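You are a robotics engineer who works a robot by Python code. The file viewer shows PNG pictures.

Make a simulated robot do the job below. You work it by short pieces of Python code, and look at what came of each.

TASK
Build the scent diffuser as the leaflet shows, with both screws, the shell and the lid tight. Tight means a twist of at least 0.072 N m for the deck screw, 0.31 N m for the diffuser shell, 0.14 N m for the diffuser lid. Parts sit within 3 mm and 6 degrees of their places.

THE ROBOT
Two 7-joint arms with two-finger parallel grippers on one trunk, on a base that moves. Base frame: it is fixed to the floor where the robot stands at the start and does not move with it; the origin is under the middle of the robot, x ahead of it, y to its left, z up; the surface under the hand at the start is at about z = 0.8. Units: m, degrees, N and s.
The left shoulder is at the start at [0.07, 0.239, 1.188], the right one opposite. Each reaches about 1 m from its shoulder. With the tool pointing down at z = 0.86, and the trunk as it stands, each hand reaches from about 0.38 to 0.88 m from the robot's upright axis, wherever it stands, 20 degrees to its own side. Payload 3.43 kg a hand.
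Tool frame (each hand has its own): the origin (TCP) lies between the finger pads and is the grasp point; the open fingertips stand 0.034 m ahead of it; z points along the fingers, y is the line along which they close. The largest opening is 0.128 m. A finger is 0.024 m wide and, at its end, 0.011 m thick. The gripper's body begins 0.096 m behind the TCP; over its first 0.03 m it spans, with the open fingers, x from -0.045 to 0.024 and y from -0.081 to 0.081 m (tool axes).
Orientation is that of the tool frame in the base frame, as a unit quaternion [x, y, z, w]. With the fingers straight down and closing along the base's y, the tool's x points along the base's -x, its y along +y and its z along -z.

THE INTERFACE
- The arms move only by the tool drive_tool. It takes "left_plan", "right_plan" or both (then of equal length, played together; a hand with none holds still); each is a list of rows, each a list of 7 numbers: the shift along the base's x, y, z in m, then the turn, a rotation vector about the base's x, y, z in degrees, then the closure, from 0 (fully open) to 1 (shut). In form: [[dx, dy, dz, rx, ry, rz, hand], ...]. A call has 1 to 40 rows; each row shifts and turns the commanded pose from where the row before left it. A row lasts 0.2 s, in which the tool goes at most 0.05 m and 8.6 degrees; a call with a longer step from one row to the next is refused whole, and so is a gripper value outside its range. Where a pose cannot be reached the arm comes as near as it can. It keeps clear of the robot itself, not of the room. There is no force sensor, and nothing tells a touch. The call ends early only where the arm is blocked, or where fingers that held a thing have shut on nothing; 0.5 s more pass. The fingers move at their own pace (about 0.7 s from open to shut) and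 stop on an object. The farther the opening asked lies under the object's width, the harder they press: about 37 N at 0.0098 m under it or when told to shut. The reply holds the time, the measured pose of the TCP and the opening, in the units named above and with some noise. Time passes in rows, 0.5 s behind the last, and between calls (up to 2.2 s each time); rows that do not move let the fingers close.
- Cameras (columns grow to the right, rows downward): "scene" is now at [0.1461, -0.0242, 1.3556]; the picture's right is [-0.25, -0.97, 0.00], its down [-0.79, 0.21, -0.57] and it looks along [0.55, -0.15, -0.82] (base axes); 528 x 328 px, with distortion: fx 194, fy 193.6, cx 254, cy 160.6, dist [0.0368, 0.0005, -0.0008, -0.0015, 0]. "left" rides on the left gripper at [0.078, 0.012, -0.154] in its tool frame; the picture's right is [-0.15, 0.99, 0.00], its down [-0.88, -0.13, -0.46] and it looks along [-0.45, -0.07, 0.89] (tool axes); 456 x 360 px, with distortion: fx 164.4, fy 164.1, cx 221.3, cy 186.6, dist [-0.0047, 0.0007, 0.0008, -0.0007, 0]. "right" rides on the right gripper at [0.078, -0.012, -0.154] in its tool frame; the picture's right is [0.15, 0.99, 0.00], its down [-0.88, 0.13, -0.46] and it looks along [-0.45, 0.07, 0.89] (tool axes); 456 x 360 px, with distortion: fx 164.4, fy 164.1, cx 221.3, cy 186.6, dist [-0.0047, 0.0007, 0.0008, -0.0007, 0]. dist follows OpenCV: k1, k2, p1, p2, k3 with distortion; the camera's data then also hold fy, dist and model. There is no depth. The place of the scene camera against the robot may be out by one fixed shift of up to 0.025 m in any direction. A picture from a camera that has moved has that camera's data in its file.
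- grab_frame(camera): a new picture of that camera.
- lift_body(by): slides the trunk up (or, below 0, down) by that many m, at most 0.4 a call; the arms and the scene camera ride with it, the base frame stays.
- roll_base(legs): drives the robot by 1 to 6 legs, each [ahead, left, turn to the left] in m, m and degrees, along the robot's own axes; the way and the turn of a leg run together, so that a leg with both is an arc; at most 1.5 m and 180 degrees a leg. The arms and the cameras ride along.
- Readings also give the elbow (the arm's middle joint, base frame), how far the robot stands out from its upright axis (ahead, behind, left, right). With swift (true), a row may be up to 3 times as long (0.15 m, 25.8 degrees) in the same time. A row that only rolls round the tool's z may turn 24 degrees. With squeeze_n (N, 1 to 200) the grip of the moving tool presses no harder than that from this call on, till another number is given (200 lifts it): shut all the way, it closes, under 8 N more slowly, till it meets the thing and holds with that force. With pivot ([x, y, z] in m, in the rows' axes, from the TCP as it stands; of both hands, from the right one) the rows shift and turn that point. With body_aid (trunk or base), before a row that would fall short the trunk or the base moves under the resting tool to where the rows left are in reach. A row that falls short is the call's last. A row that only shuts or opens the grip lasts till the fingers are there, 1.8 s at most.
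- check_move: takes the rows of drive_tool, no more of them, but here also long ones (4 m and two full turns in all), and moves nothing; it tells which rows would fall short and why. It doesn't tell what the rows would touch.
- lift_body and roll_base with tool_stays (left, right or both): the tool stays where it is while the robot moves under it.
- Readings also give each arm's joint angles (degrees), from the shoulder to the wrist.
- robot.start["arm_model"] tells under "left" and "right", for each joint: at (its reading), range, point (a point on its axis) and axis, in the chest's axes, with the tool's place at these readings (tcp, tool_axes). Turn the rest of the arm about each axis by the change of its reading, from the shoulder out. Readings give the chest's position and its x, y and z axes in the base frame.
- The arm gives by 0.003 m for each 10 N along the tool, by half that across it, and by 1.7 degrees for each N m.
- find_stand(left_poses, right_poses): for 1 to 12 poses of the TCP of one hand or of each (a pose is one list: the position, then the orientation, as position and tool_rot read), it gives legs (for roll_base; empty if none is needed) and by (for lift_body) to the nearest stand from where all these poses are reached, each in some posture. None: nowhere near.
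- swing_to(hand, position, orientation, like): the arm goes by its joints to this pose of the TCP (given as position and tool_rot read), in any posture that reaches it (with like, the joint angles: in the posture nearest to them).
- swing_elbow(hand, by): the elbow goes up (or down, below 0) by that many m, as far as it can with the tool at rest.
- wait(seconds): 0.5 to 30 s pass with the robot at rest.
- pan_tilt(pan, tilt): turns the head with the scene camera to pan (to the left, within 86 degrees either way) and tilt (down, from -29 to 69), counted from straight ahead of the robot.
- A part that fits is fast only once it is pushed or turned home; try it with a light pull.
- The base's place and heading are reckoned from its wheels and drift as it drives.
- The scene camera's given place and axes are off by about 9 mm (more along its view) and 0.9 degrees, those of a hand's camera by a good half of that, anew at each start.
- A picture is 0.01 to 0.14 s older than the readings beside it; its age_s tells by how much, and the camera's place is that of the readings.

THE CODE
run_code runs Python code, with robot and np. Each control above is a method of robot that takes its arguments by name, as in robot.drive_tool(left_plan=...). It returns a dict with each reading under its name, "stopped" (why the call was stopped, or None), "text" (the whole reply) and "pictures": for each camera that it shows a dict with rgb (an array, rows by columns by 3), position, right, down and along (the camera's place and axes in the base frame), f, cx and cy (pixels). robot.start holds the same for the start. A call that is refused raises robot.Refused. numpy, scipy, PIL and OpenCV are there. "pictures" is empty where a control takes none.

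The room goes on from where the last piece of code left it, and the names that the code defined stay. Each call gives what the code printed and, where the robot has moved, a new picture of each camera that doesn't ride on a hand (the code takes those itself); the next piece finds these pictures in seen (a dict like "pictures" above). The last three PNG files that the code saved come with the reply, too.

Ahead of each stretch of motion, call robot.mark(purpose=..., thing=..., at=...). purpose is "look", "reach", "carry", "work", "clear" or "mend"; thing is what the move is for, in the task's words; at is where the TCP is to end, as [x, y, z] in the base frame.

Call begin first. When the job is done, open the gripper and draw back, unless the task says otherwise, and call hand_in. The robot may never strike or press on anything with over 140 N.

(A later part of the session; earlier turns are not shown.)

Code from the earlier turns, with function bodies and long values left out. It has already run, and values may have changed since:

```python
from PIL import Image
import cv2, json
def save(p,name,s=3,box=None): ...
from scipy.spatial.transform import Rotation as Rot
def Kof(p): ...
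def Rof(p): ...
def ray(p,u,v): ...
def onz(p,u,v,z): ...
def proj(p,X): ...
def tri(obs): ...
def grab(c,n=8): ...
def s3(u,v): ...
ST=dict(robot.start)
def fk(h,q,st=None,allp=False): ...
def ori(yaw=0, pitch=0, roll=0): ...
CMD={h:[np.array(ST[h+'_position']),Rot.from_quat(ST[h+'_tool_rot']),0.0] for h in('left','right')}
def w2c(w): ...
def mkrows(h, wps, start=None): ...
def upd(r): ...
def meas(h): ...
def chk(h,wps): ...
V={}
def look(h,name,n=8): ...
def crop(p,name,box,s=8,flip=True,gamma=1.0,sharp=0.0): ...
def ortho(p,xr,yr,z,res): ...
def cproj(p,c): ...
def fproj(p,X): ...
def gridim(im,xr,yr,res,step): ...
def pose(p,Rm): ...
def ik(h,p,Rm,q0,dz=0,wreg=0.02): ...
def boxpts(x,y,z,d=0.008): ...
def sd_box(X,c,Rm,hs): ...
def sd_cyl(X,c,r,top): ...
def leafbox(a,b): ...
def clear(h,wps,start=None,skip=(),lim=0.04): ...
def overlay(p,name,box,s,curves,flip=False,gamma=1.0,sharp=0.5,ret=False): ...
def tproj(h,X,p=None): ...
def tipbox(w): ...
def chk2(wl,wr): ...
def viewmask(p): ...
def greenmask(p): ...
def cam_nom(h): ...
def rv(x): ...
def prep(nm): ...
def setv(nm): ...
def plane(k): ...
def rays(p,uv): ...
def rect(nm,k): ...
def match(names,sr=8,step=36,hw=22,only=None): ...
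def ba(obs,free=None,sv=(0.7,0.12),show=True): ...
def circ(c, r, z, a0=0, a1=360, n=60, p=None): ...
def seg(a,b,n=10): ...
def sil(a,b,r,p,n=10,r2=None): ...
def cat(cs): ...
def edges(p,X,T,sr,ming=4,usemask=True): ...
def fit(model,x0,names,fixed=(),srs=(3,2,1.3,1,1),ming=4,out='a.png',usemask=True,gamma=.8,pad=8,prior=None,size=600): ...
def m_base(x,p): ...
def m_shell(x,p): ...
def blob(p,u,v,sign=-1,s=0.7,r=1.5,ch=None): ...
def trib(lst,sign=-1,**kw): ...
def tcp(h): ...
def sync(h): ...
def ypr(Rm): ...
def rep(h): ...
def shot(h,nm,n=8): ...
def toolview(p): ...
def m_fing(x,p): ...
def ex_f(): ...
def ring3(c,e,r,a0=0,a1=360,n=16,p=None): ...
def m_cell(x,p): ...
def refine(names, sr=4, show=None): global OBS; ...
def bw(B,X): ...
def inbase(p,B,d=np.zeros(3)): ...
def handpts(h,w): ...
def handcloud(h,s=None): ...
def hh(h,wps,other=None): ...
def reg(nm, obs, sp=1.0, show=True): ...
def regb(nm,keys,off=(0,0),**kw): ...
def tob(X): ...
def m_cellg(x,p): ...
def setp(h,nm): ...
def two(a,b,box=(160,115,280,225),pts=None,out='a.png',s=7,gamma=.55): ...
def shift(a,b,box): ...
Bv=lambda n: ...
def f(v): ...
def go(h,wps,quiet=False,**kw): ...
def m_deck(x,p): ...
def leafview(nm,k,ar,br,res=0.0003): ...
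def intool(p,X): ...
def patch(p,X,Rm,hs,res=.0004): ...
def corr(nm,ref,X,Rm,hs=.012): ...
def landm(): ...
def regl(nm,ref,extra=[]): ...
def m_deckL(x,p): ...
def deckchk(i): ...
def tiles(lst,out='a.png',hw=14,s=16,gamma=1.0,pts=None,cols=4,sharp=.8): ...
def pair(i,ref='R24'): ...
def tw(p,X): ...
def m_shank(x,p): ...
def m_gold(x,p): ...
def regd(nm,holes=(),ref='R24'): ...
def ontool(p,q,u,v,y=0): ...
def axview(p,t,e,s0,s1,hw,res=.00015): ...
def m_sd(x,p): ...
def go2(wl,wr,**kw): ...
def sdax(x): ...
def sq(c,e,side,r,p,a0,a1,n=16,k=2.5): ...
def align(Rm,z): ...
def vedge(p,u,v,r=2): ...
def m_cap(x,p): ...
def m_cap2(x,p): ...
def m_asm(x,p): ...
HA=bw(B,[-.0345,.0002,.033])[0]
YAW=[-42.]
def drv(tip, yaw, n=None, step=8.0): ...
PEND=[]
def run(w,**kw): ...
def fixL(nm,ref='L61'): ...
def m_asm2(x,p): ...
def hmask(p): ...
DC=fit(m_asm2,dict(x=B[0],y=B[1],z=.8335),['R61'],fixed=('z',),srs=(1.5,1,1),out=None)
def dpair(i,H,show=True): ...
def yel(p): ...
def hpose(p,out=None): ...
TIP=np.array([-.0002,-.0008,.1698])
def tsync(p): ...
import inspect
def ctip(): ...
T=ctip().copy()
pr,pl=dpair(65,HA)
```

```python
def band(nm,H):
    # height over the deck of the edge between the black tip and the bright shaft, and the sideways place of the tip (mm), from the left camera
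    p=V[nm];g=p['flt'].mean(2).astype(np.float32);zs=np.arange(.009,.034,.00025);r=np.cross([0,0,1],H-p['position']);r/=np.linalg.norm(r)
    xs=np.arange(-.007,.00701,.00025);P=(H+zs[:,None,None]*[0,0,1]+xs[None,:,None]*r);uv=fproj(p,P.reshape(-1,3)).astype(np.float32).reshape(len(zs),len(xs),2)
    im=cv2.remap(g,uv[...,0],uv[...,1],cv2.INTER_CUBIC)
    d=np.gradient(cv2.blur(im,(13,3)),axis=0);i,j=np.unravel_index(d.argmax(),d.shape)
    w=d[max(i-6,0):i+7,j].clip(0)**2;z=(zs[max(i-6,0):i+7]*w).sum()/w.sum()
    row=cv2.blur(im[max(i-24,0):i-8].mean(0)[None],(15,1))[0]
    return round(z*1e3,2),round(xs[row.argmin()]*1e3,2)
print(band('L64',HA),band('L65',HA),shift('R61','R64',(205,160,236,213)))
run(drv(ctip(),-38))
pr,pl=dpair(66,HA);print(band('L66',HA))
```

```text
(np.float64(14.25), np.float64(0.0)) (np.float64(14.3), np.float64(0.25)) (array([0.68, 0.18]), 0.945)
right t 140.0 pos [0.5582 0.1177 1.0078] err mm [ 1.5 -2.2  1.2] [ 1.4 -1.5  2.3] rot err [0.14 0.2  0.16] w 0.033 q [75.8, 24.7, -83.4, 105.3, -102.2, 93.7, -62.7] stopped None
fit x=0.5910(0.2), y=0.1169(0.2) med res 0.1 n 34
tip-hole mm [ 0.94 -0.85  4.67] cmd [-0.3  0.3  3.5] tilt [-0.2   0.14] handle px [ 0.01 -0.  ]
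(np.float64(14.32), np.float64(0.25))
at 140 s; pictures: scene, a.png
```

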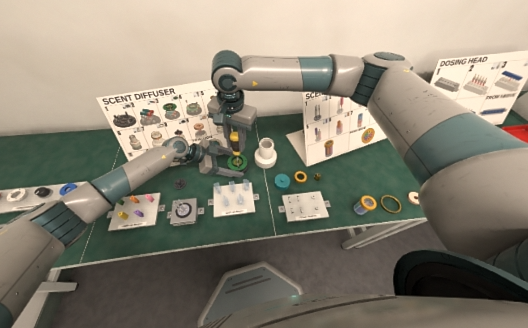

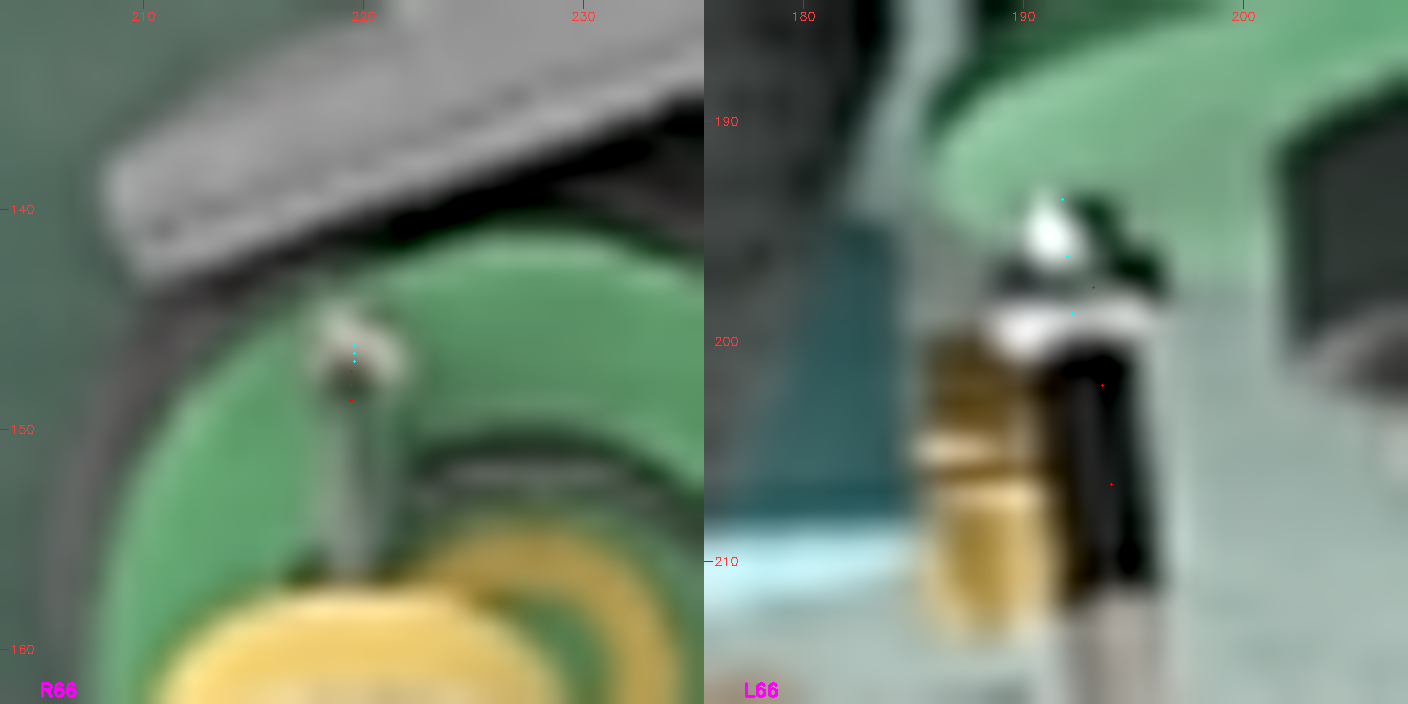

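```python
def prof(nm,u0,u1,v0,v1): return V[nm]['flt'].mean(2)[v0:v1,u0:u1].mean(1)
for nm in('L64','L65','L66'):
    print(nm,prof(nm,194,196,207,218).round(0)); print('   ',prof(nm,190,192,191,204).round(0),prof(nm,195,196,191,204).round(0))
print(shift('L65','L66',(192,207,198,217)),shift('L64','L66',(188,197,191,202)))
```

```text
L64 [ 40.  38.  38.  35.  31.  30.  23.  43. 101. 142. 149.]
    [139. 139. 132. 114. 146. 149.  79.  84. 173. 205. 118.  48.  42.] [124. 121. 113. 103.  98.  68.  57. 110. 161. 167. 102.  71.  69.]
L65 [ 26.  21.  20.  19.  27.  71. 121. 128. 130. 133. 136.]
    [141. 142. 135. 120. 147. 146.  78.  86. 177. 205. 111.  41.  44.] [127. 123. 115. 107. 101.  71.  53. 104. 159. 127.  76.  57.  54.]
L66 [ 26.  23.  23.  20.  49. 109. 136. 137. 136. 137. 140.]
    [139. 136. 137. 155. 181. 145.  81.  98. 176. 159.  75.  36.  42.] [126. 122. 113. 104.  97.  55.  39. 107. 161. 112.  68.  56.  54.]
(array([-0.06, -0.55]), 0.996) (array([ 0.04, -0.32]), 0.996)
at 140 s; pictures: none, as the robot has not moved
```

```python
run(drv(ctip()-[0,0,.0007],-255))
pr,pl=dpair(67,HA)
print(shift('L66','L67',(192,207,198,217)),shift('L66','L67',(188,197,191,202)),ST["right joints allow a turn about the tool's z of"])
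```

```text
right t 146.2 pos [0.5556 0.1176 1.0085] err mm [-0.1 -1.2  2.6] [ 1.9 -0.6  2.5] rot err [ 0.34 -0.05 -0.19] w 0.033 q [69.3, 23.9, -75.0, 105.9, -106.9, 100.5, 153.0] stopped None
fit x=0.5910(0.2), y=0.1175(0.2) med res 0.2 n 81
tip-hole mm [0.1  0.21 5.41] cmd [-0.3  0.3  2.8] tilt [0.05 0.34] handle px [0.2  0.05]
(array([-0.22, -1.02]), 0.949) (array([ 0.1 , -0.51]), 0.99) [20.0, -320.0]
at 146 s; pictures: scene, a.png
```

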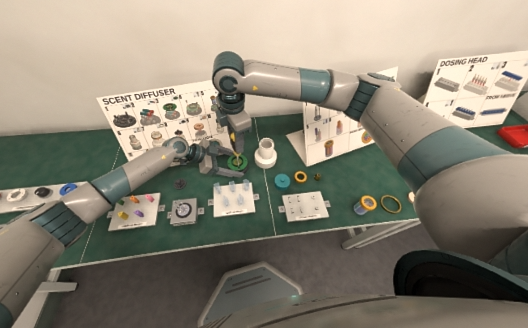

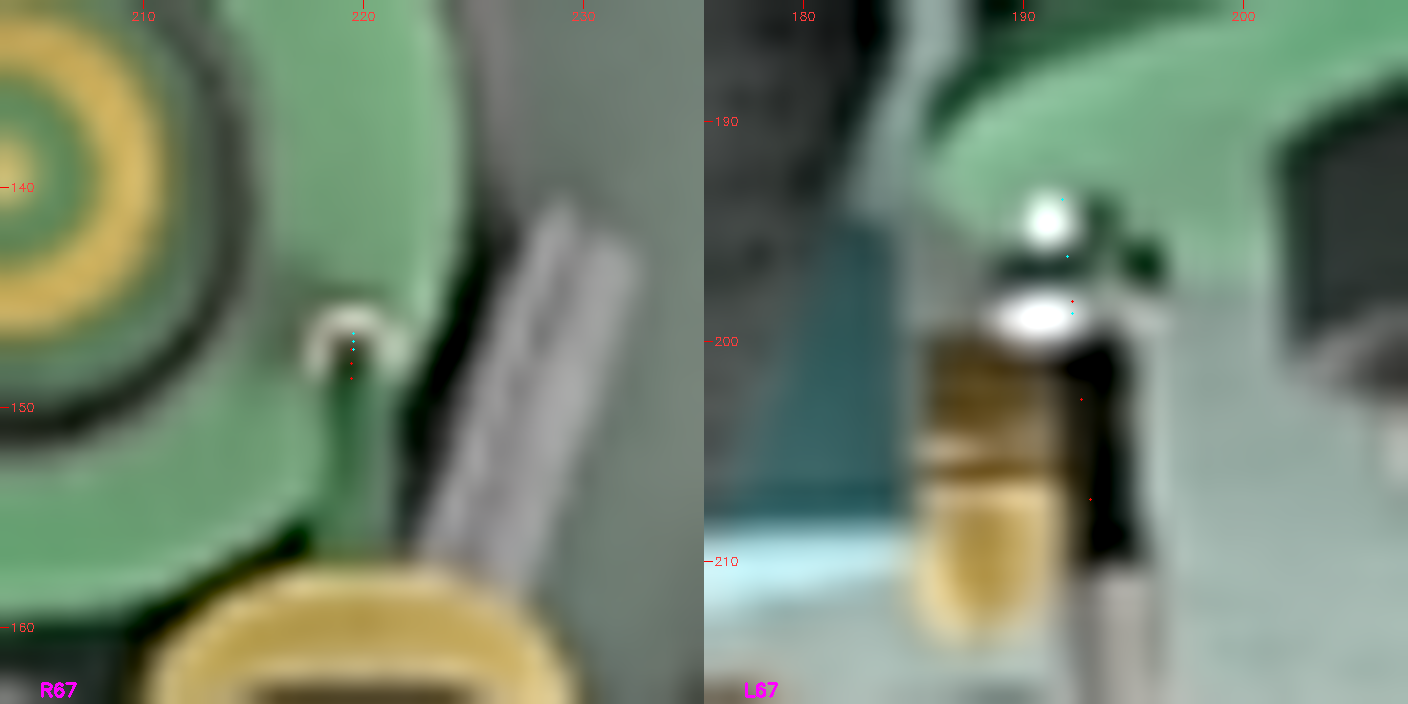

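```python
def rollw(yaw,step=23):
    # pure roll rows about the vertical, at the place where the pending waypoints end
    t0=ctip() if not PEND else PEND[0];R0=CMD['right'][1] if not PEND else PEND[1];y0=YAW[0];p0=t0-R0.apply(TIP)
    n=int(np.ceil(abs(yaw-y0)/step));w=[]
    for i in range(1,n+1):
        Ri=Rot.from_euler('z',(yaw-y0)*i/n,degrees=True)*R0;w.append(dict(p=p0,R=Ri,n=1))
    PEND[:]=[p0+Ri.apply(TIP),Ri];YAW[0]=yaw;return w
print(CMD['right'][1].apply([0,0,1]))
T=ctip();T[2]=HA[2]+.009
w=drv(T,-255,n=2)+drv(T,-255,n=1)+rollw(55)+drv(T-[0,0,.001],55,n=1)
run(w)
pr,pl=dpair(68,HA)
```

```text
[ 0.  0. -1.]
right t 150.1 pos [0.5561 0.1176 1.0122] err mm [ 0.4 -1.8  1.1] [-0.1 -2.6  1.6] rot err [ 0.33  0.51 -0.08] w 0.033 q [84.3, 25.1, -94.2, 105.7, -96.5, 84.7, -154.0] stopped None
fit x=0.5910(0.2), y=0.1172(0.2) med res 0.12 n 53
tip-hole mm [-1.04 -0.18  9.1 ] cmd [-0.3  0.3  8. ] tilt [-0.51  0.33] handle px [0.68 0.18]
at 150 s; pictures: scene, a.png
```

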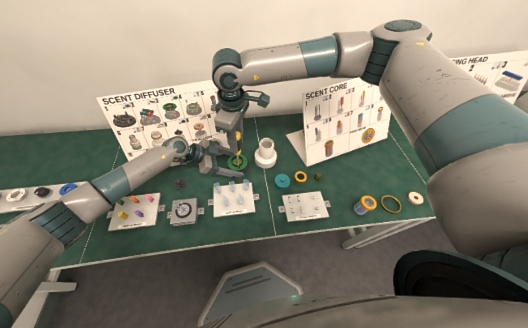

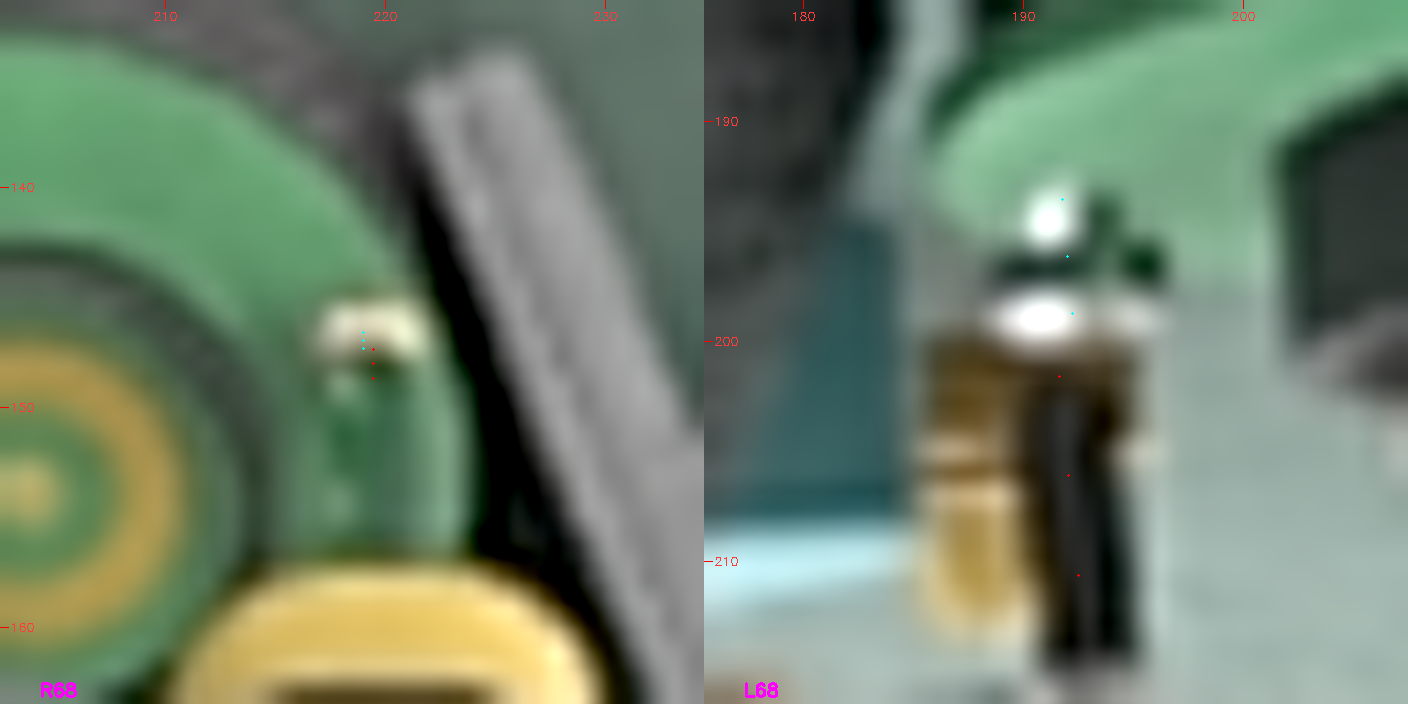

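```python
T=HA+[.0000,.0005,.0022]
w=drv(T,55,n=3)+drv(T-[0,0,.0009],-125)
run(w)
pr,pl=dpair(69,HA)
print(shift('L67','L69',(192,206,198,216)),shift('L67','L69',(188,197,191,201)))
```

```text
right t 155.7 pos [0.5575 0.1172 1.0074] err mm [-0.  -1.8  3. ] [ 1.7 -1.9  2.7] rot err [ 0.13  0.24 -0.17] w 0.033 q [76.2, 24.8, -84.1, 105.2, -102.1, 93.0, 24.5] stopped None
fit x=0.5909(0.1), y=0.1173(0.1) med res 0.19 n 88
tip-hole mm [-0.3  -0.63  4.3 ] cmd [0.  0.5 1.3] tilt [-0.24  0.13] handle px [0.53 0.34]
(array([ 0.47, -0.59]), 0.945) (array([-0.3 , -0.27]), 0.989)
at 156 s; pictures: scene, a.png
```

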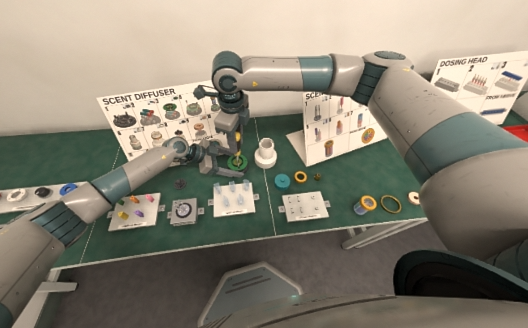

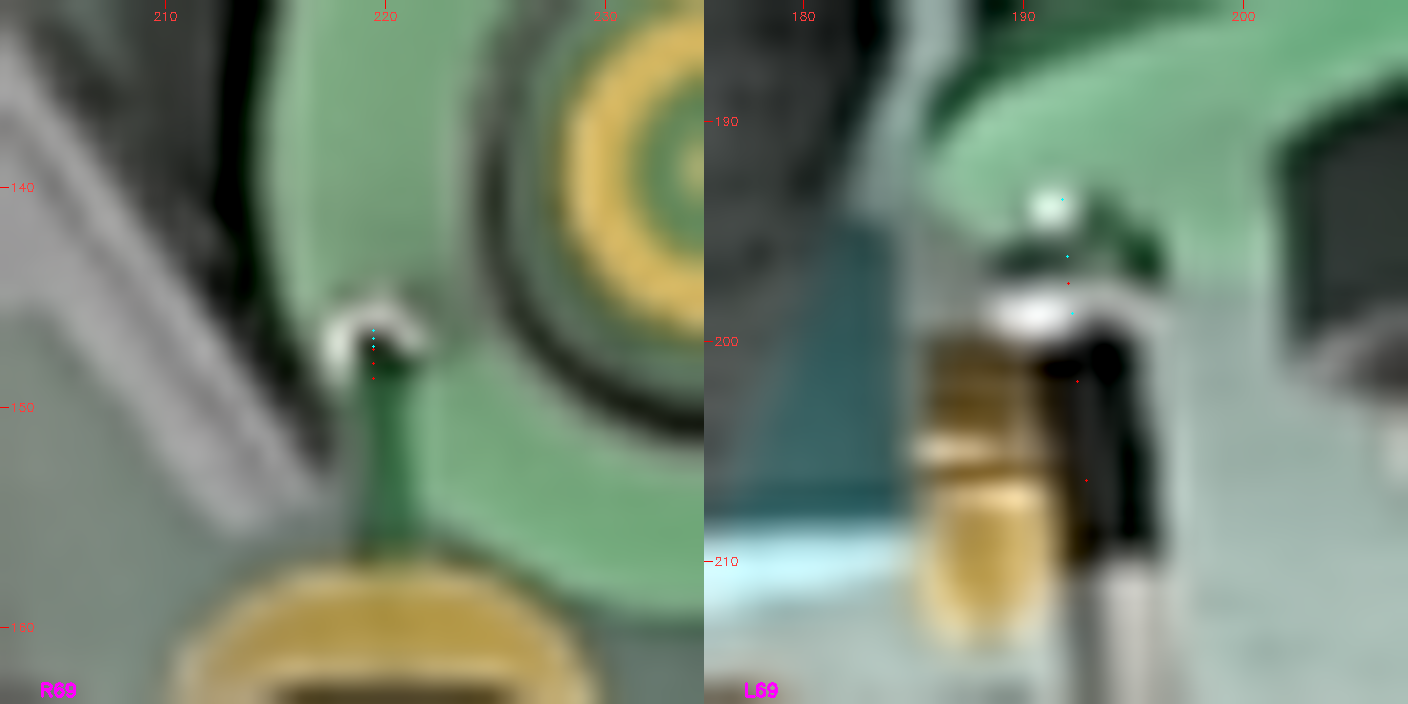

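```python
run(drv(ctip()-[0,0,.0003],-258))
pr,pl=dpair(70,HA,show=False)
print(shift('L69','L70',(192,205,198,215)),shift('L69','L70',(188,196,191,201)))
def strip(names,box,s=24,out='a.png',gamma=.8,cols=4):
    ims=[]
    for nm in names:
        im=overlay(V[nm],None,box,s,[],gamma=gamma,ret=True).copy();cv2.putText(im,nm,(40,im.shape[0]-8),0,.6,(255,0,255),2);ims.append(im)
    while len(ims)>cols and len(ims)%cols: ims.append(ims[0]*0)
    Image.fromarray(np.vstack([np.hstack(ims[i:i+cols]) for i in range(0,len(ims),cols)])).save(out)
strip(['L64','L65','L66','L67','L69','L70'],(183,188,203,216),s=18,cols=3)
for nm in ['L65','L66','L67','L68','L69','L70']: print(nm,'bg',shift('L64',nm,(320,105,430,200))[0],shift('L64',nm,(10,140,140,230))[0],'base',shift('L64',nm,(195,160,250,195))[0])
```

```text
right t 159.5 pos [0.5567 0.117  1.0078] err mm [ 0.7 -2.   3.7] [ 0.4 -2.6  4.5] rot err [ 0.48  0.11 -0.19] w 0.033 q [68.0, 23.5, -73.1, 105.7, -107.8, 102.0, 155.3] stopped None
fit x=0.5918(0.2), y=0.1172(0.2) med res 0.21 n 81
tip-hole mm [-0.17  0.25  4.69] cmd [0.  0.5 1. ] tilt [-0.11  0.48] handle px [0.35 0.05]
(array([-0.47, -0.05]), 0.944) (array([-0.36, -0.15]), 0.991)
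L65 bg [-0.02 -0.02] [0.05 0.12] base [-0.01  0.02]
L66 bg [-0.12  0.12] [0.1  0.11] base [-0.04  0.01]
L67 bg [0.08 0.14] [-0.01  0.03] base [-0.08  0.09]
L68 bg [-0.24  0.21] [0.05 0.05] base [-0.05  0.03]
L69 bg [-0.34  0.25] [0.01 0.05] base [-0.08  0.03]
L70 bg [-0.13  0.2 ] [-0.04  0.08] base [-0.07  0.07]
at 159 s; pictures: scene, a.png
```

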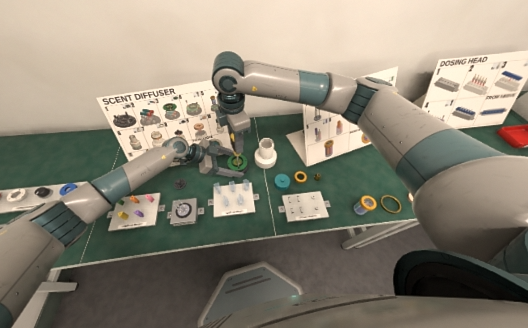

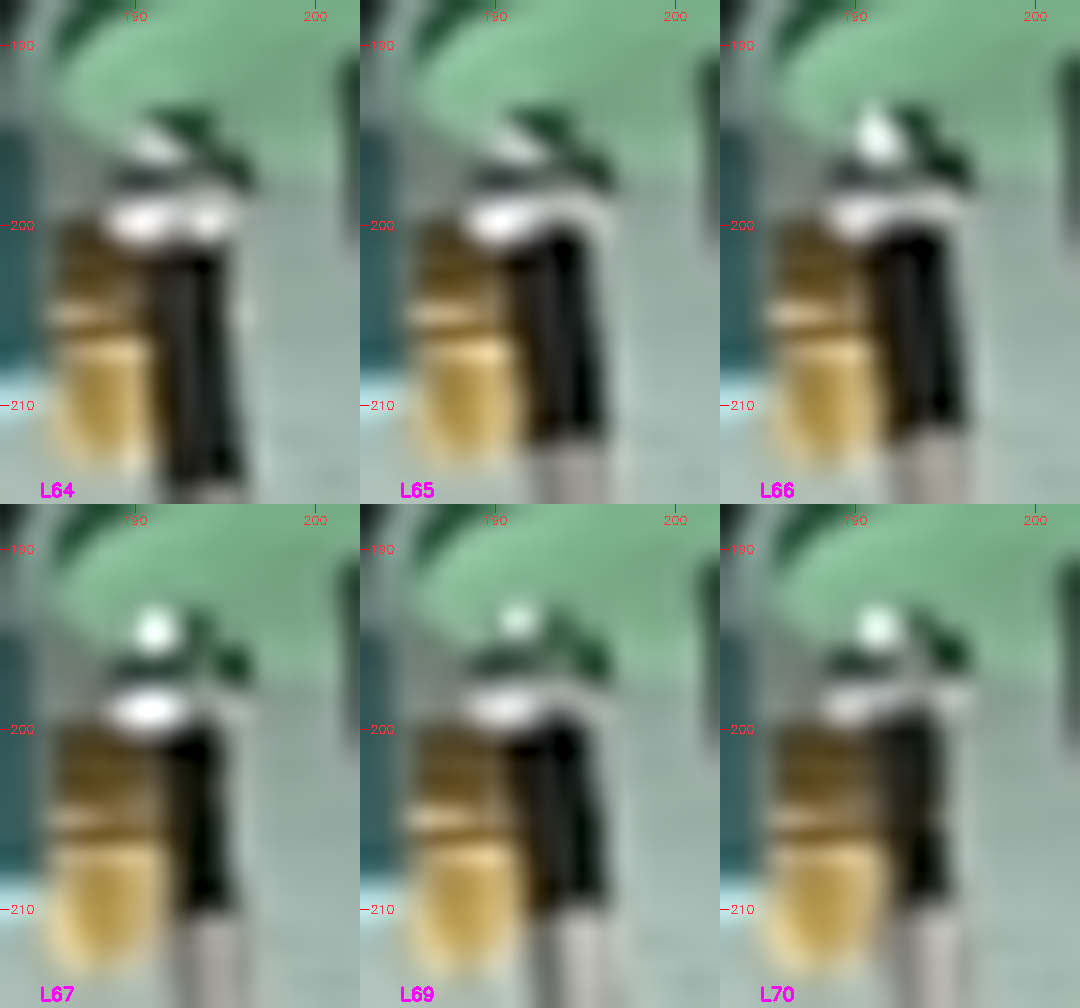

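```python
def vprof(nm,u,v0,v1,hw=.75,sl=.09):
    g=V[nm]['flt'].mean(2).astype(np.float32);vs=np.arange(v0,v1,.05);us=np.arange(-hw,hw+.01,.25)
    U=(u+us[None]+sl*(vs[:,None]-v0)).astype(np.float32);Vv=np.repeat(vs[:,None],len(us),1).astype(np.float32)
    from scipy.ndimage import map_coordinates
    return vs,map_coordinates(g,[Vv,U],order=3).mean(1)
def gaugeA(nm):
    vs,a=vprof(nm,193.8,204,218,1);d=np.gradient(a);e=vs[d.argmax()]
    vs,a=vprof(nm,189.7,192,203,.5);d=np.gradient(a)
    return dict(band=round(e,2),under=round(vs[d.argmax()],2),peak=round(vs[np.where(vs>vs[d.argmax()],a,0).argmax()],2))
for nm in['L64','L65','L66','L67','L68','L69','L70']: print(nm,{k:float(v) for k,v in gaugeA(nm).items()})
c=V['L61']['position'];u=(c-HA)*[1,1,0];u/=np.linalg.norm(u)
for z in(0,1,2,3,4,5,6,7): print(z,fproj(V['L61'],HA+[0,0,z/1e3])[0].round(2),fproj(V['L61'],HA+u*.004+[0,0,z/1e3])[0].round(2))
```

```text
L64 {'band': 214.65, 'under': 198.7, 'peak': 199.8}
L65 {'band': 212.15, 'under': 198.65, 'peak': 199.75}
L66 {'band': 211.5, 'under': 198.4, 'peak': 199.4}
L67 {'band': 210.4, 'under': 198.0, 'peak': 198.95}
L68 {'band': 214.7, 'under': 198.0, 'peak': 199.0}
L69 {'band': 210.2, 'under': 197.7, 'peak': 198.8}
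L70 {'band': 209.85, 'under': 197.5, 'peak': 198.5}
0 [191.82 193.55] [191.75 192.83]
1 [191.89 194.42] [191.83 193.71]
2 [191.97 195.28] [191.91 194.59]
3 [192.04 196.14] [191.98 195.47]
4 [192.12 197.01] [192.06 196.35]
5 [192.19 197.88] [192.14 197.24]
6 [192.27 198.75] [192.22 198.13]
7 [192.35 199.63] [192.29 199.02]
at 159 s; pictures: none, as the robot has not moved
```

```python
def back(H,zc,yaw=57):
    T=H+[0,.0005,zc];y=YAW[0]
    run(drv(T+[0,0,.001],y,n=2)+rollw(yaw)+drv(T,yaw,n=1),quiet=True)
back(HA,.0075)
pr,pl=dpair(71,HA);print(gaugeA('L71'))
pv=[float(x) for x in CMD['right'][1].apply(TIP)]
try: print(robot.check_move(right_plan=[[0,0,0,0,0,-20,1]]*15,pivot=pv)['text'][:400])
except Exception as e: print('ERR',e)
```

```text
fit x=0.5911(0.2), y=0.1164(0.2) med res 0.11 n 55
tip-hole mm [-0.5   0.16  9.92] cmd [0.  0.5 7.5] tilt [-0.44  0.22] handle px [0.66 0.19]
{'band': np.float64(214.95), 'under': np.float64(197.5), 'peak': np.float64(198.6)}
every row is in reach
at 163 s; pictures: scene, a.png
```

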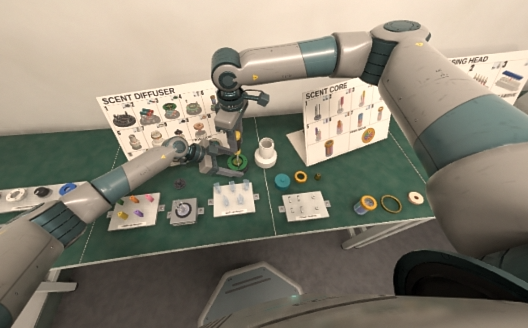

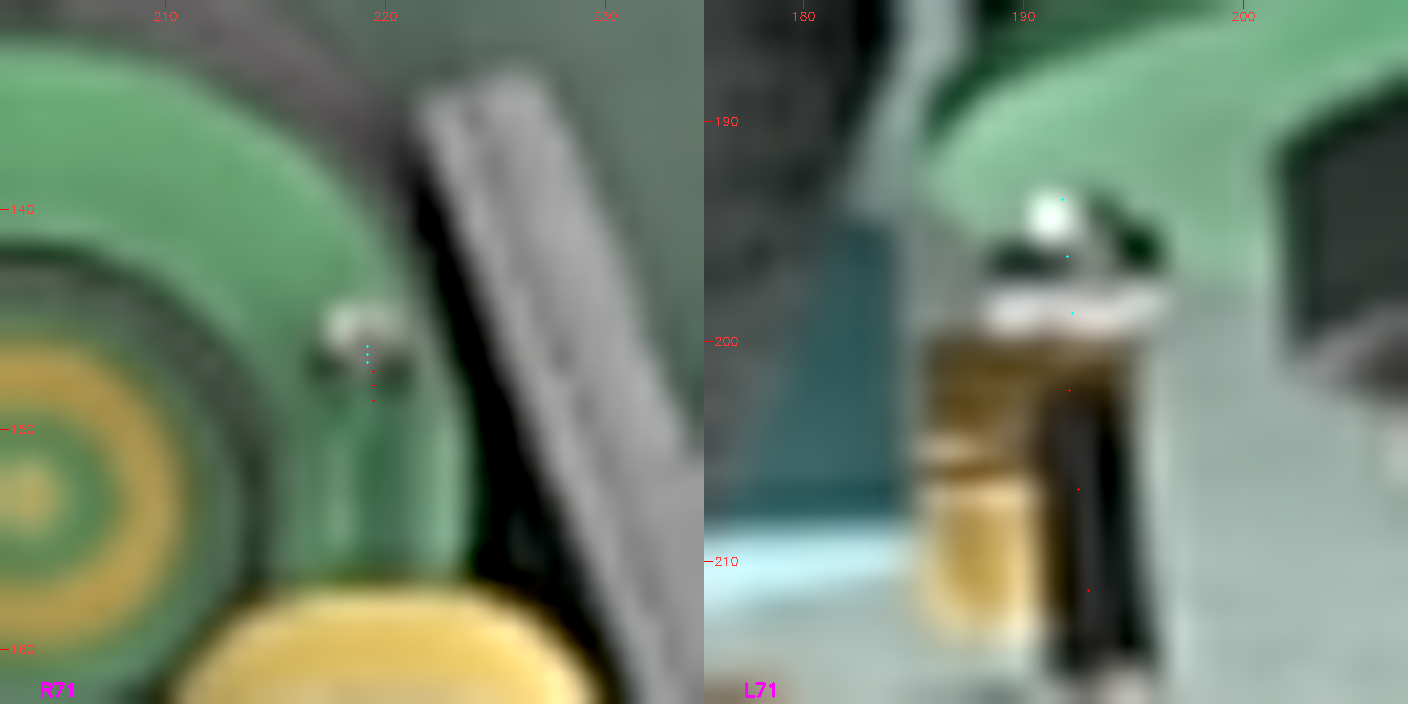

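```python
def stroke(T,yaw=-258,dz=.0006,step=15,**kw):
    y=YAW[0]
    try: run(drv(T,y,n=3)+drv(T-[0,0,dz],yaw,step=step),**kw)
    except robot.Refused as e:
        print('refused',e);PEND.clear();YAW[0]=y;raise
try:
    stroke(HA+[0,.0005,.0015])
    pr,pl=dpair(72,HA);print(gaugeA('L72'))
except robot.Refused: pass
```

```text
right t 168.6 pos [0.5561 0.1179 1.0078] err mm [ 0.1 -1.1  3.8] [ 1.4 -1.9  3.1] rot err [ 0.05  0.3  -0.08] w 0.033 q [70.0, 23.8, -76.0, 105.4, -106.3, 100.0, 156.0] stopped None
fit x=0.5910(0.2), y=0.1170(0.2) med res 0.2 n 80
tip-hole mm [-0.39  0.05  4.71] cmd [0.  0.5 0.9] tilt [-0.3   0.05] handle px [0.29 0.05]
{'band': np.float64(210.5), 'under': np.float64(197.1), 'peak': np.float64(198.05)}
at 169 s; pictures: scene, a.png
```

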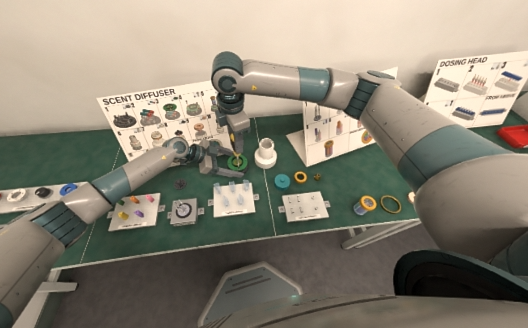

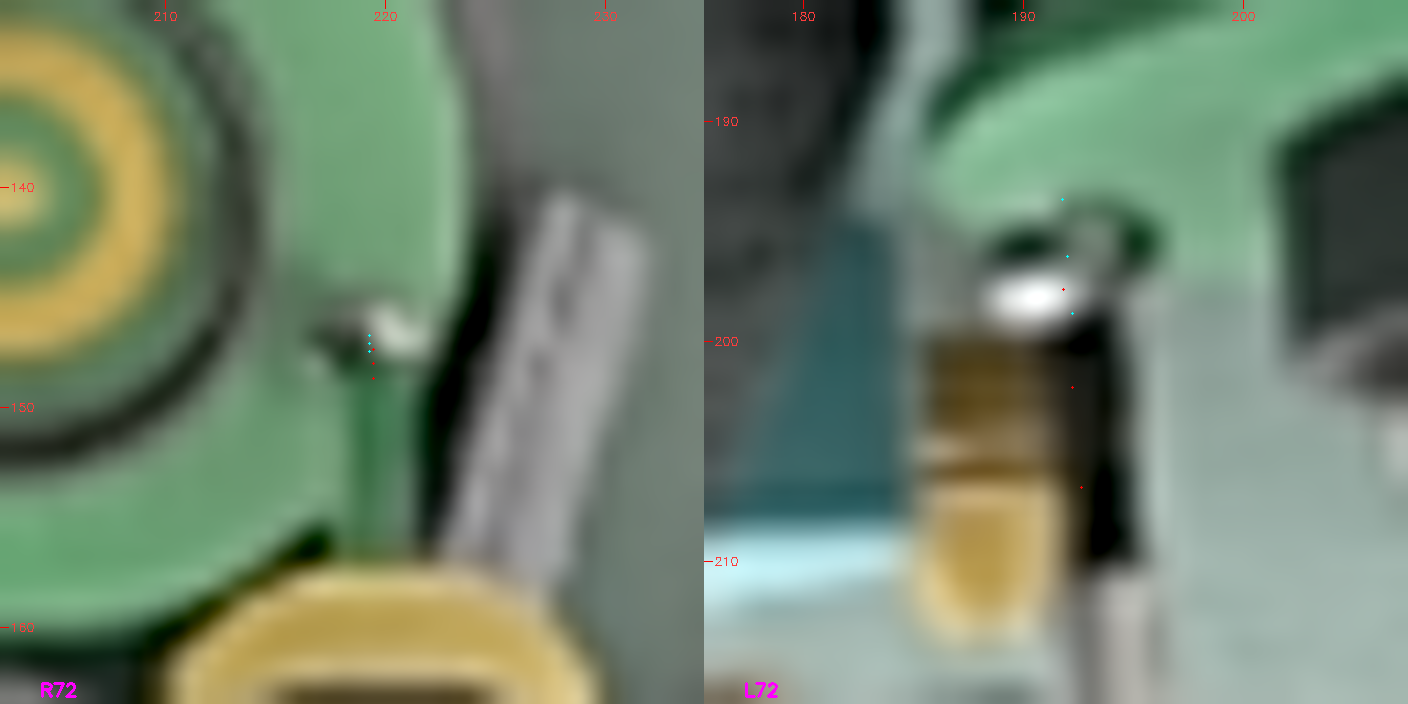

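```python
p=V['L72']
C0=np.array([DC['x'],DC['y'],HA[2]])
th=np.linspace(0,2*np.pi,200);cir=lambda c,r:c+r*np.c_[np.cos(th),np.sin(th),0*th]
ims=[overlay(V[nm],None,(180,182,208,206),22,[fproj(p,cir(C0,.0403)),fproj(p,cir(HA,.004)[::8])] if k else [],gamma=.7,ret=True) for nm,k in(('L64',0),('L71',0),('L72',0),('L72',1))]
Image.fromarray(np.vstack([np.hstack(ims[:2]),np.hstack(ims[2:])])).save('a.png')
strip(['R64','R65','R66','R67','R68','R69','R70','R71','R72'],(211,139,228,156),s=20,cols=5,out='b.png')
print(DC)
```

```text
{'x': 0.5913396181919021, 'y': 0.11756002327414342, 'z': 0.8335}
at 169 s; pictures: a.png, b.png
```

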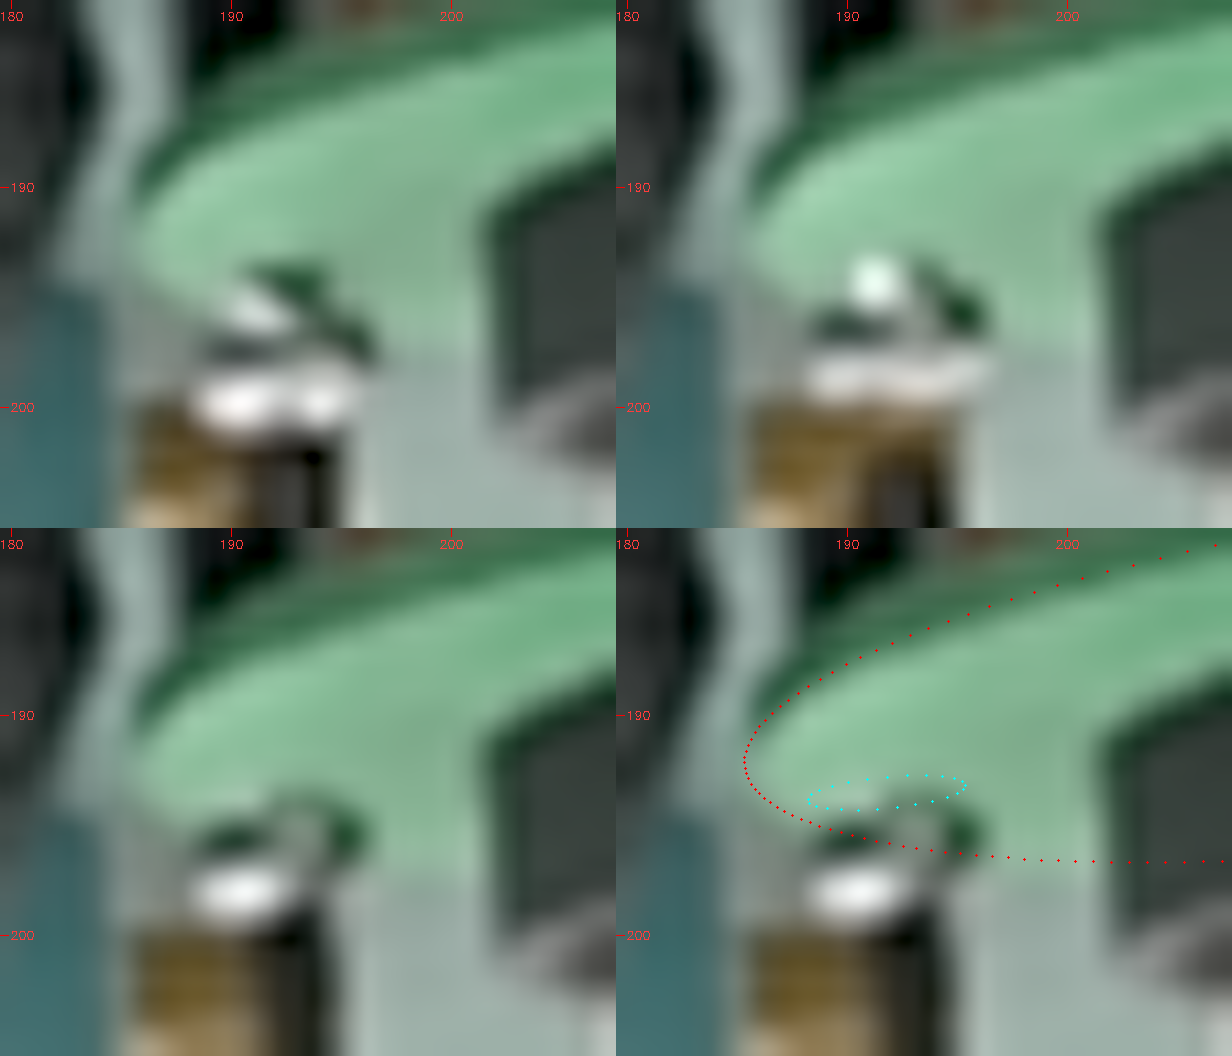

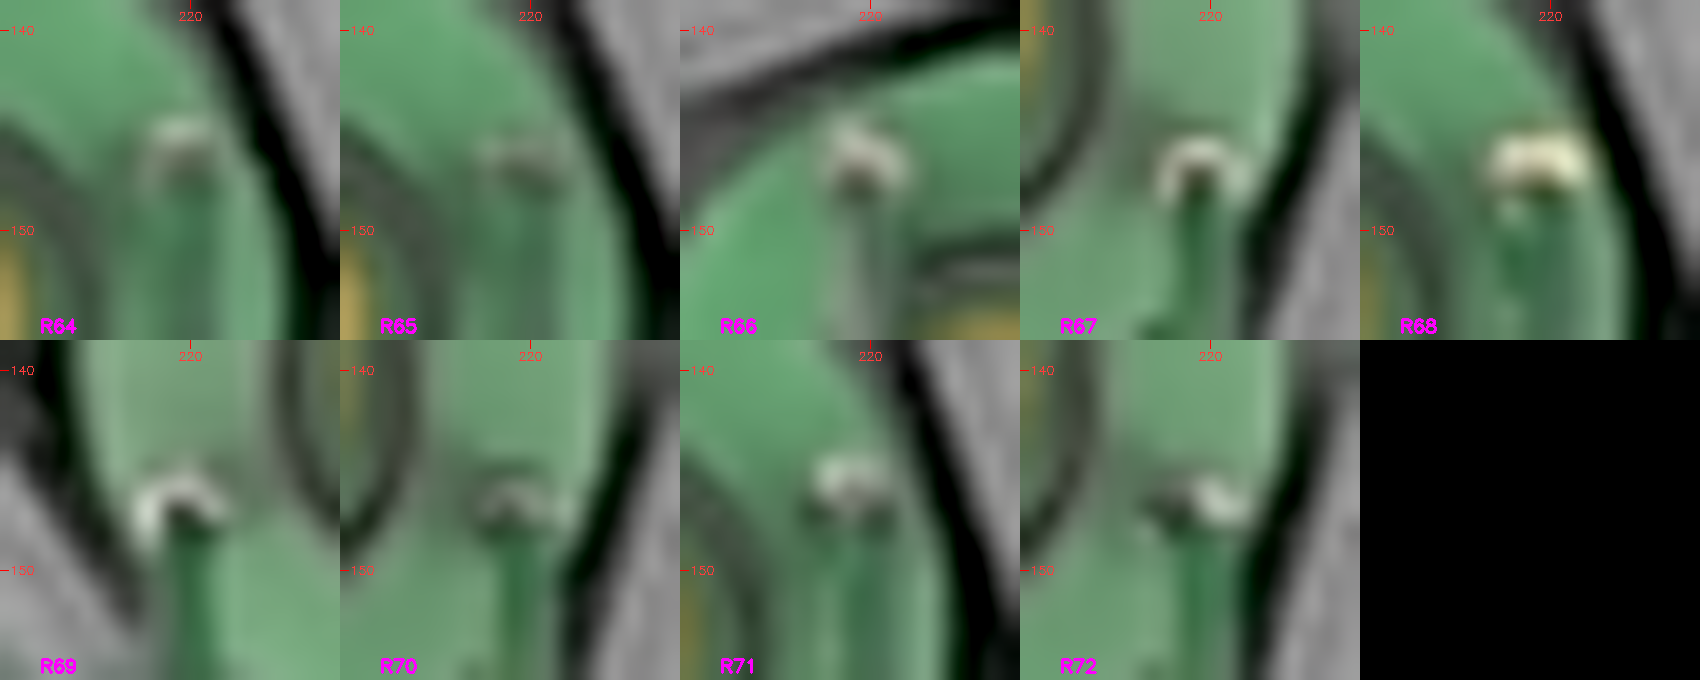

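```python
from scipy.optimize import least_squares
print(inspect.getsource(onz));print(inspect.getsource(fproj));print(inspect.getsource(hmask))
def relpose(a,b,zpl=0.805,vmax=215,ret=False):
    # true motion of the camera from picture a to picture b, from tracked features taken to lie on the table
    A,Bq=V[a],V[b];ga=np.clip(A['flt'].mean(2),0,255).astype(np.uint8);gb=np.clip(Bq['flt'].mean(2)*A['flt'][:vmax].mean()/Bq['flt'][:vmax].mean(),0,255).astype(np.uint8)
    m=np.zeros(ga.shape,np.uint8);m[4:vmax,4:-4]=255;m[150:,150:295]=0
    f=cv2.goodFeaturesToTrack(ga,300,.01,5,mask=m)[:,0]
    X=np.array([onz(A,u,zpl) for u in f]).reshape(-1,3);ok=(np.linalg.norm(X-A['position'],axis=1)<.9)&(X[:,0]>.30);f=f[ok];X=X[ok]
    g0=fproj(Bq,X).astype(np.float32)
    g,st,er=cv2.calcOpticalFlowPyrLK(ga,gb,f,g0.copy(),winSize=(11,11),maxLevel=1,flags=cv2.OPTFLOW_USE_INITIAL_FLOW,criteria=(3,50,1e-4));ok=st[:,0]>0
    X=X[ok];g=g[ok];c=A['tcp']
    def res(x): return (fproj(A,Rot.from_rotvec(x[3:]).inv().apply(X-c-x[:3])+c)-g).ravel()
    s=least_squares(res,np.zeros(6),loss='cauchy',f_scale=.15,x_scale=1e-3)
    if ret: return s.x
    return 'd mm',(s.x[:3]*1e3).round(2),'rot',np.degrees(s.x[3:]).round(3),'n',len(X),'med',np.median(np.abs(s.fun)).round(2)
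for a,b in(('R67','R70'),('R70','R72'),('R64','R65'),('R64','R68'),('R68','R71')): print(a,b,relpose(a,b))
```

```text
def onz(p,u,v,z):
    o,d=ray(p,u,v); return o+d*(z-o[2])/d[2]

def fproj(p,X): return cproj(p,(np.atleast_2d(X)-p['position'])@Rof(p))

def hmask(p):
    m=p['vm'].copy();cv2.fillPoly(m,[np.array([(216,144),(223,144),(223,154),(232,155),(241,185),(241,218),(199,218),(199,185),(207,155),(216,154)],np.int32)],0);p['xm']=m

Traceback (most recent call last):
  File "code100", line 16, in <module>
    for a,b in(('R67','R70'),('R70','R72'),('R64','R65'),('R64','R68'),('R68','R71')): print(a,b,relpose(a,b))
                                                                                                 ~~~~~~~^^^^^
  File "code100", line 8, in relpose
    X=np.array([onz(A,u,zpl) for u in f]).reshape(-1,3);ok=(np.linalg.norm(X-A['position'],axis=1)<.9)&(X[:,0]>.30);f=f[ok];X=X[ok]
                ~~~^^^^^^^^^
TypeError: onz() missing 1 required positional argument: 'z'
at 169 s; pictures: none, as the robot has not moved
```

```python
def relpose(a,b,zpl=0.805,vmax=215,ret=False,mask=None):
    A,Bq=V[a],V[b];ga=np.clip(A['flt'].mean(2),0,255).astype(np.uint8);gb=np.clip(Bq['flt'].mean(2)*A['flt'][:vmax].mean()/Bq['flt'][:vmax].mean(),0,255).astype(np.uint8)
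    m=np.zeros(ga.shape,np.uint8);m[4:vmax,4:-4]=255;m[150:,150:295]=0
    if mask is not None: m=mask
    f=cv2.goodFeaturesToTrack(ga,300,.01,5,mask=m)[:,0]
    X=np.array([onz(A,u[0],u[1],zpl) for u in f]).reshape(-1,3);ok=(np.linalg.norm(X-A['position'],axis=1)<.9)&(X[:,0]>.30)&((X-A['position'])@A['along']>0);f=f[ok];X=X[ok]
    g0=fproj(Bq,X).astype(np.float32)
    g,st,er=cv2.calcOpticalFlowPyrLK(ga,gb,f,g0.copy(),winSize=(11,11),maxLevel=1,flags=cv2.OPTFLOW_USE_INITIAL_FLOW,criteria=(3,50,1e-4));ok=st[:,0]>0
    X=X[ok];g=g[ok];c=A['tcp']
    def res(x): return (fproj(A,Rot.from_rotvec(x[3:]).inv().apply(X-c-x[:3])+c)-g).ravel()
    s=least_squares(res,np.zeros(6),x_scale=1e-3,loss='soft_l1');s=least_squares(res,s.x,loss='cauchy',f_scale=.15,x_scale=1e-3)
    if ret: return s.x
    return 'd mm',(s.x[:3]*1e3).round(2),'rot',np.degrees(s.x[3:]).round(3),'n',len(X),'med',np.median(np.abs(s.fun)).round(2)
for a,b in(('R67','R70'),('R70','R72'),('R64','R65'),('R64','R68'),('R68','R71')): print(a,b,relpose(a,b))
```

```text
R67 R70 ('d mm', array([ 1.11, -0.33, -1.59]), 'rot', array([ 0.088,  0.528, -2.833]), 'n', 250, 'med', np.float64(0.2))
R70 R72 ('d mm', array([-0.45,  0.69,  1.48]), 'rot', array([-0.312, -0.021,  0.074]), 'n', 234, 'med', np.float64(0.09))
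R64 R65 ('d mm', array([-0.28,  0.4 , -3.64]), 'rot', array([-0.14 , -0.214, -0.046]), 'n', 149, 'med', np.float64(0.12))
R64 R68 ('d mm', array([-0.04, -0.42, -0.06]), 'rot', array([-0.077,  0.228,  2.893]), 'n', 149, 'med', np.float64(0.24))
R68 R71 ('d mm', array([0.97, 1.32, 0.79]), 'rot', array([-0.25 , -0.015,  1.614]), 'n', 156, 'med', np.float64(0.17))
at 169 s; pictures: none, as the robot has not moved
```

```python
for i in range(6):
    r=robot.grab_frame(camera='right');a,Rt=tcp('right');print(r.get('t'),(a*1e3).round(2),np.degrees((Rt*CMD['right'][1].inv()).as_rotvec()).round(3),r.get('right_joint angles'))
print(r['text'])
```

```text
None [ 556.1   117.86 1007.81] [ 0.048  0.3   -0.083] None
None [ 556.1   117.86 1007.81] [ 0.048  0.3   -0.083] None
None [ 556.1   117.86 1007.81] [ 0.048  0.3   -0.083] None
None [ 556.1   117.86 1007.81] [ 0.048  0.3   -0.083] None
None [ 556.1   117.86 1007.81] [ 0.048  0.3   -0.083] None
None [ 556.1   117.86 1007.81] [ 0.048  0.3   -0.083] None
taken
at 169 s; pictures: none, as the robot has not moved
```

```python
back(HA,.0065)
pr,pl=dpair(73,HA,show=False);print(gaugeA('L73'))
e=(tw(pr,TIP)[0]-HA)[:2];print(e)
assert np.linalg.norm(e)<.0015
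T=HA+[0,.0005,.0008]
run(drv(T,57,n=3)+drv(T,7))
pr,pl=dpair(74,HA,show=False);print(gaugeA('L74'))
run(drv(T,-43))
pr,pl=dpair(75,HA,show=False);print(gaugeA('L75'))
strip(['L71','L72','L73','L74','L75'],(183,188,203,217),s=16,cols=5)
```

```text
fit x=0.5912(0.2), y=0.1166(0.2) med res 0.1 n 53
tip-hole mm [-0.01  0.27  8.79] cmd [0.  0.5 6.5] tilt [-0.19  0.16] handle px [0.61 0.17]
{'band': np.float64(214.05), 'under': np.float64(197.1), 'peak': np.float64(198.05)}
[-0.      0.0003]
right t 175.0 pos [0.5582 0.1186 1.0066] err mm [ 1.8 -1.5  2.7] [ 2.  -1.4  2.6] rot err [0.08 0.3  0.01] w 0.033 q [82.3, 24.7, -92.8, 105.0, -98.2, 86.0, -106.4] stopped None
fit x=0.5910(0.2), y=0.1167(0.2) med res 0.12 n 31
tip-hole mm [1.25 0.12 3.54] cmd [0.  0.5 0.8] tilt [-0.3   0.08] handle px [ 0.47 -0.01]
{'band': np.float64(209.4), 'under': np.float64(197.1), 'peak': np.float64(198.0)}
right t 177.0 pos [0.5586 0.118  1.0061] err mm [ 1.5 -2.1  2.2] [ 1.2 -1.6  2.1] rot err [ 0.1   0.15 -0.  ] w 0.033 q [80.4, 24.9, -90.2, 105.2, -99.6, 88.0, -56.5] stopped None
fit x=0.5909(0.2), y=0.1172(0.2) med res 0.1 n 46
tip-hole mm [ 1.48 -0.93  2.96] cmd [0.  0.5 0.8] tilt [-0.15  0.1 ] handle px [-0.1   0.05]
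{'band': np.float64(209.45), 'under': np.float64(197.1), 'peak': np.float64(198.0)}
at 177 s; pictures: scene, a.png
```

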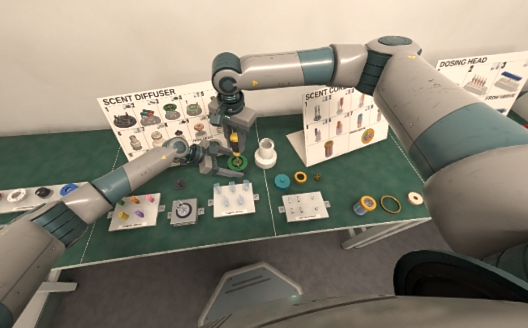

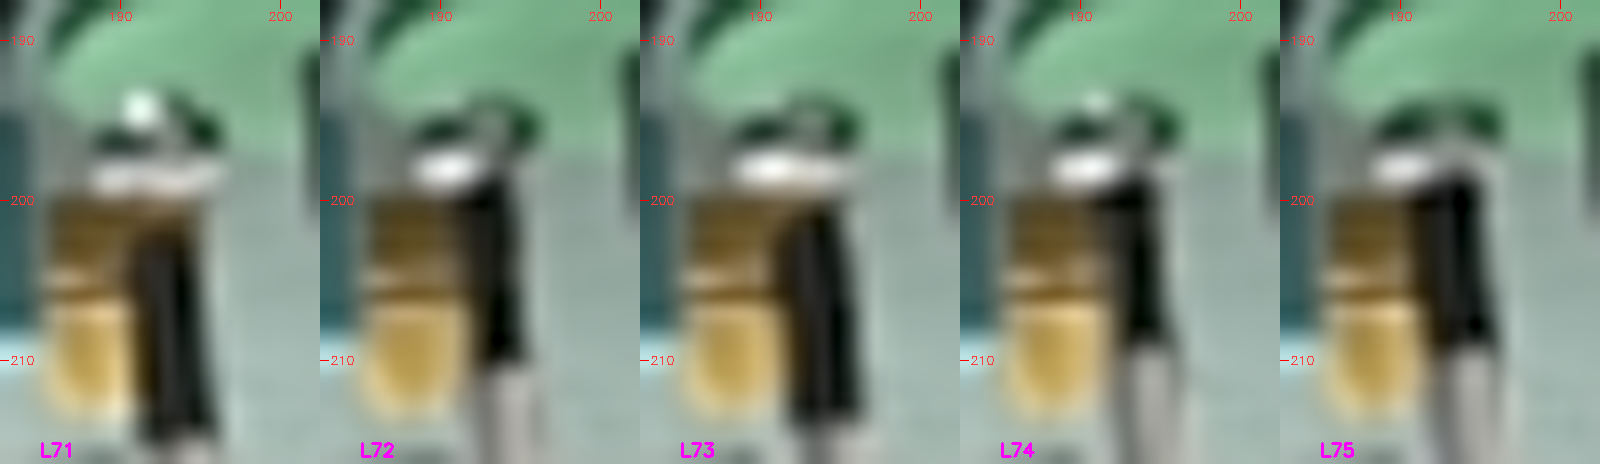

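```python
run(drv(ctip()-[0,0,.0002],-150,step=12))
pr,pl=dpair(76,HA,show=False);print(gaugeA('L76'))
run(drv(ctip()-[0,0,.0002],-258,step=12))
pr,pl=dpair(77,HA,show=False);print(gaugeA('L77'))
strip(['L72','L74','L75','L76','L77'],(183,188,203,217),s=16,cols=5)
print(relpose('R70','R77'),relpose('R72','R77'))
```

```text
right t 179.3 pos [0.5574 0.1171 1.006 ] err mm [ 0.1 -1.6  2.3] [ 1.5 -0.8  2.1] rot err [0.07 0.33 0.04] w 0.033 q [75.4, 24.6, -83.4, 105.1, -102.6, 93.7, 49.2] stopped None
fit x=0.5909(0.1), y=0.1171(0.1) med res 0.15 n 94
tip-hole mm [-0.52 -0.46  2.91] cmd [0.  0.5 0.6] tilt [-0.33  0.07] handle px [0.42 0.47]
{'band': np.float64(209.4), 'under': np.float64(196.85), 'peak': np.float64(197.9)}
right t 181.6 pos [0.5566 0.1159 1.0065] err mm [ 0.6 -3.1  3. ] [ 0.3 -2.8  2.6] rot err [ 0.11 -0.07 -0.13] w 0.0328 q [69.0, 23.8, -74.6, 105.9, -107.2, 101.0, 155.8] stopped None
fit x=0.5924(0.2), y=0.1161(0.1) med res 0.1 n 80
tip-hole mm [-0.24 -0.73  3.41] cmd [0.  0.5 0.4] tilt [0.07 0.11] handle px [0.4  0.02]
{'band': np.float64(209.8), 'under': np.float64(196.7), 'peak': np.float64(197.85)}
('d mm', array([-0.56, -0.39, -0.19]), 'rot', array([-0.256, -0.143,  0.002]), 'n', 234, 'med', np.float64(0.06)) ('d mm', array([-0.1 , -1.18, -1.59]), 'rot', array([ 0.082, -0.105, -0.065]), 'n', 251, 'med', np.float64(0.09))
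at 182 s; pictures: scene, a.png
```

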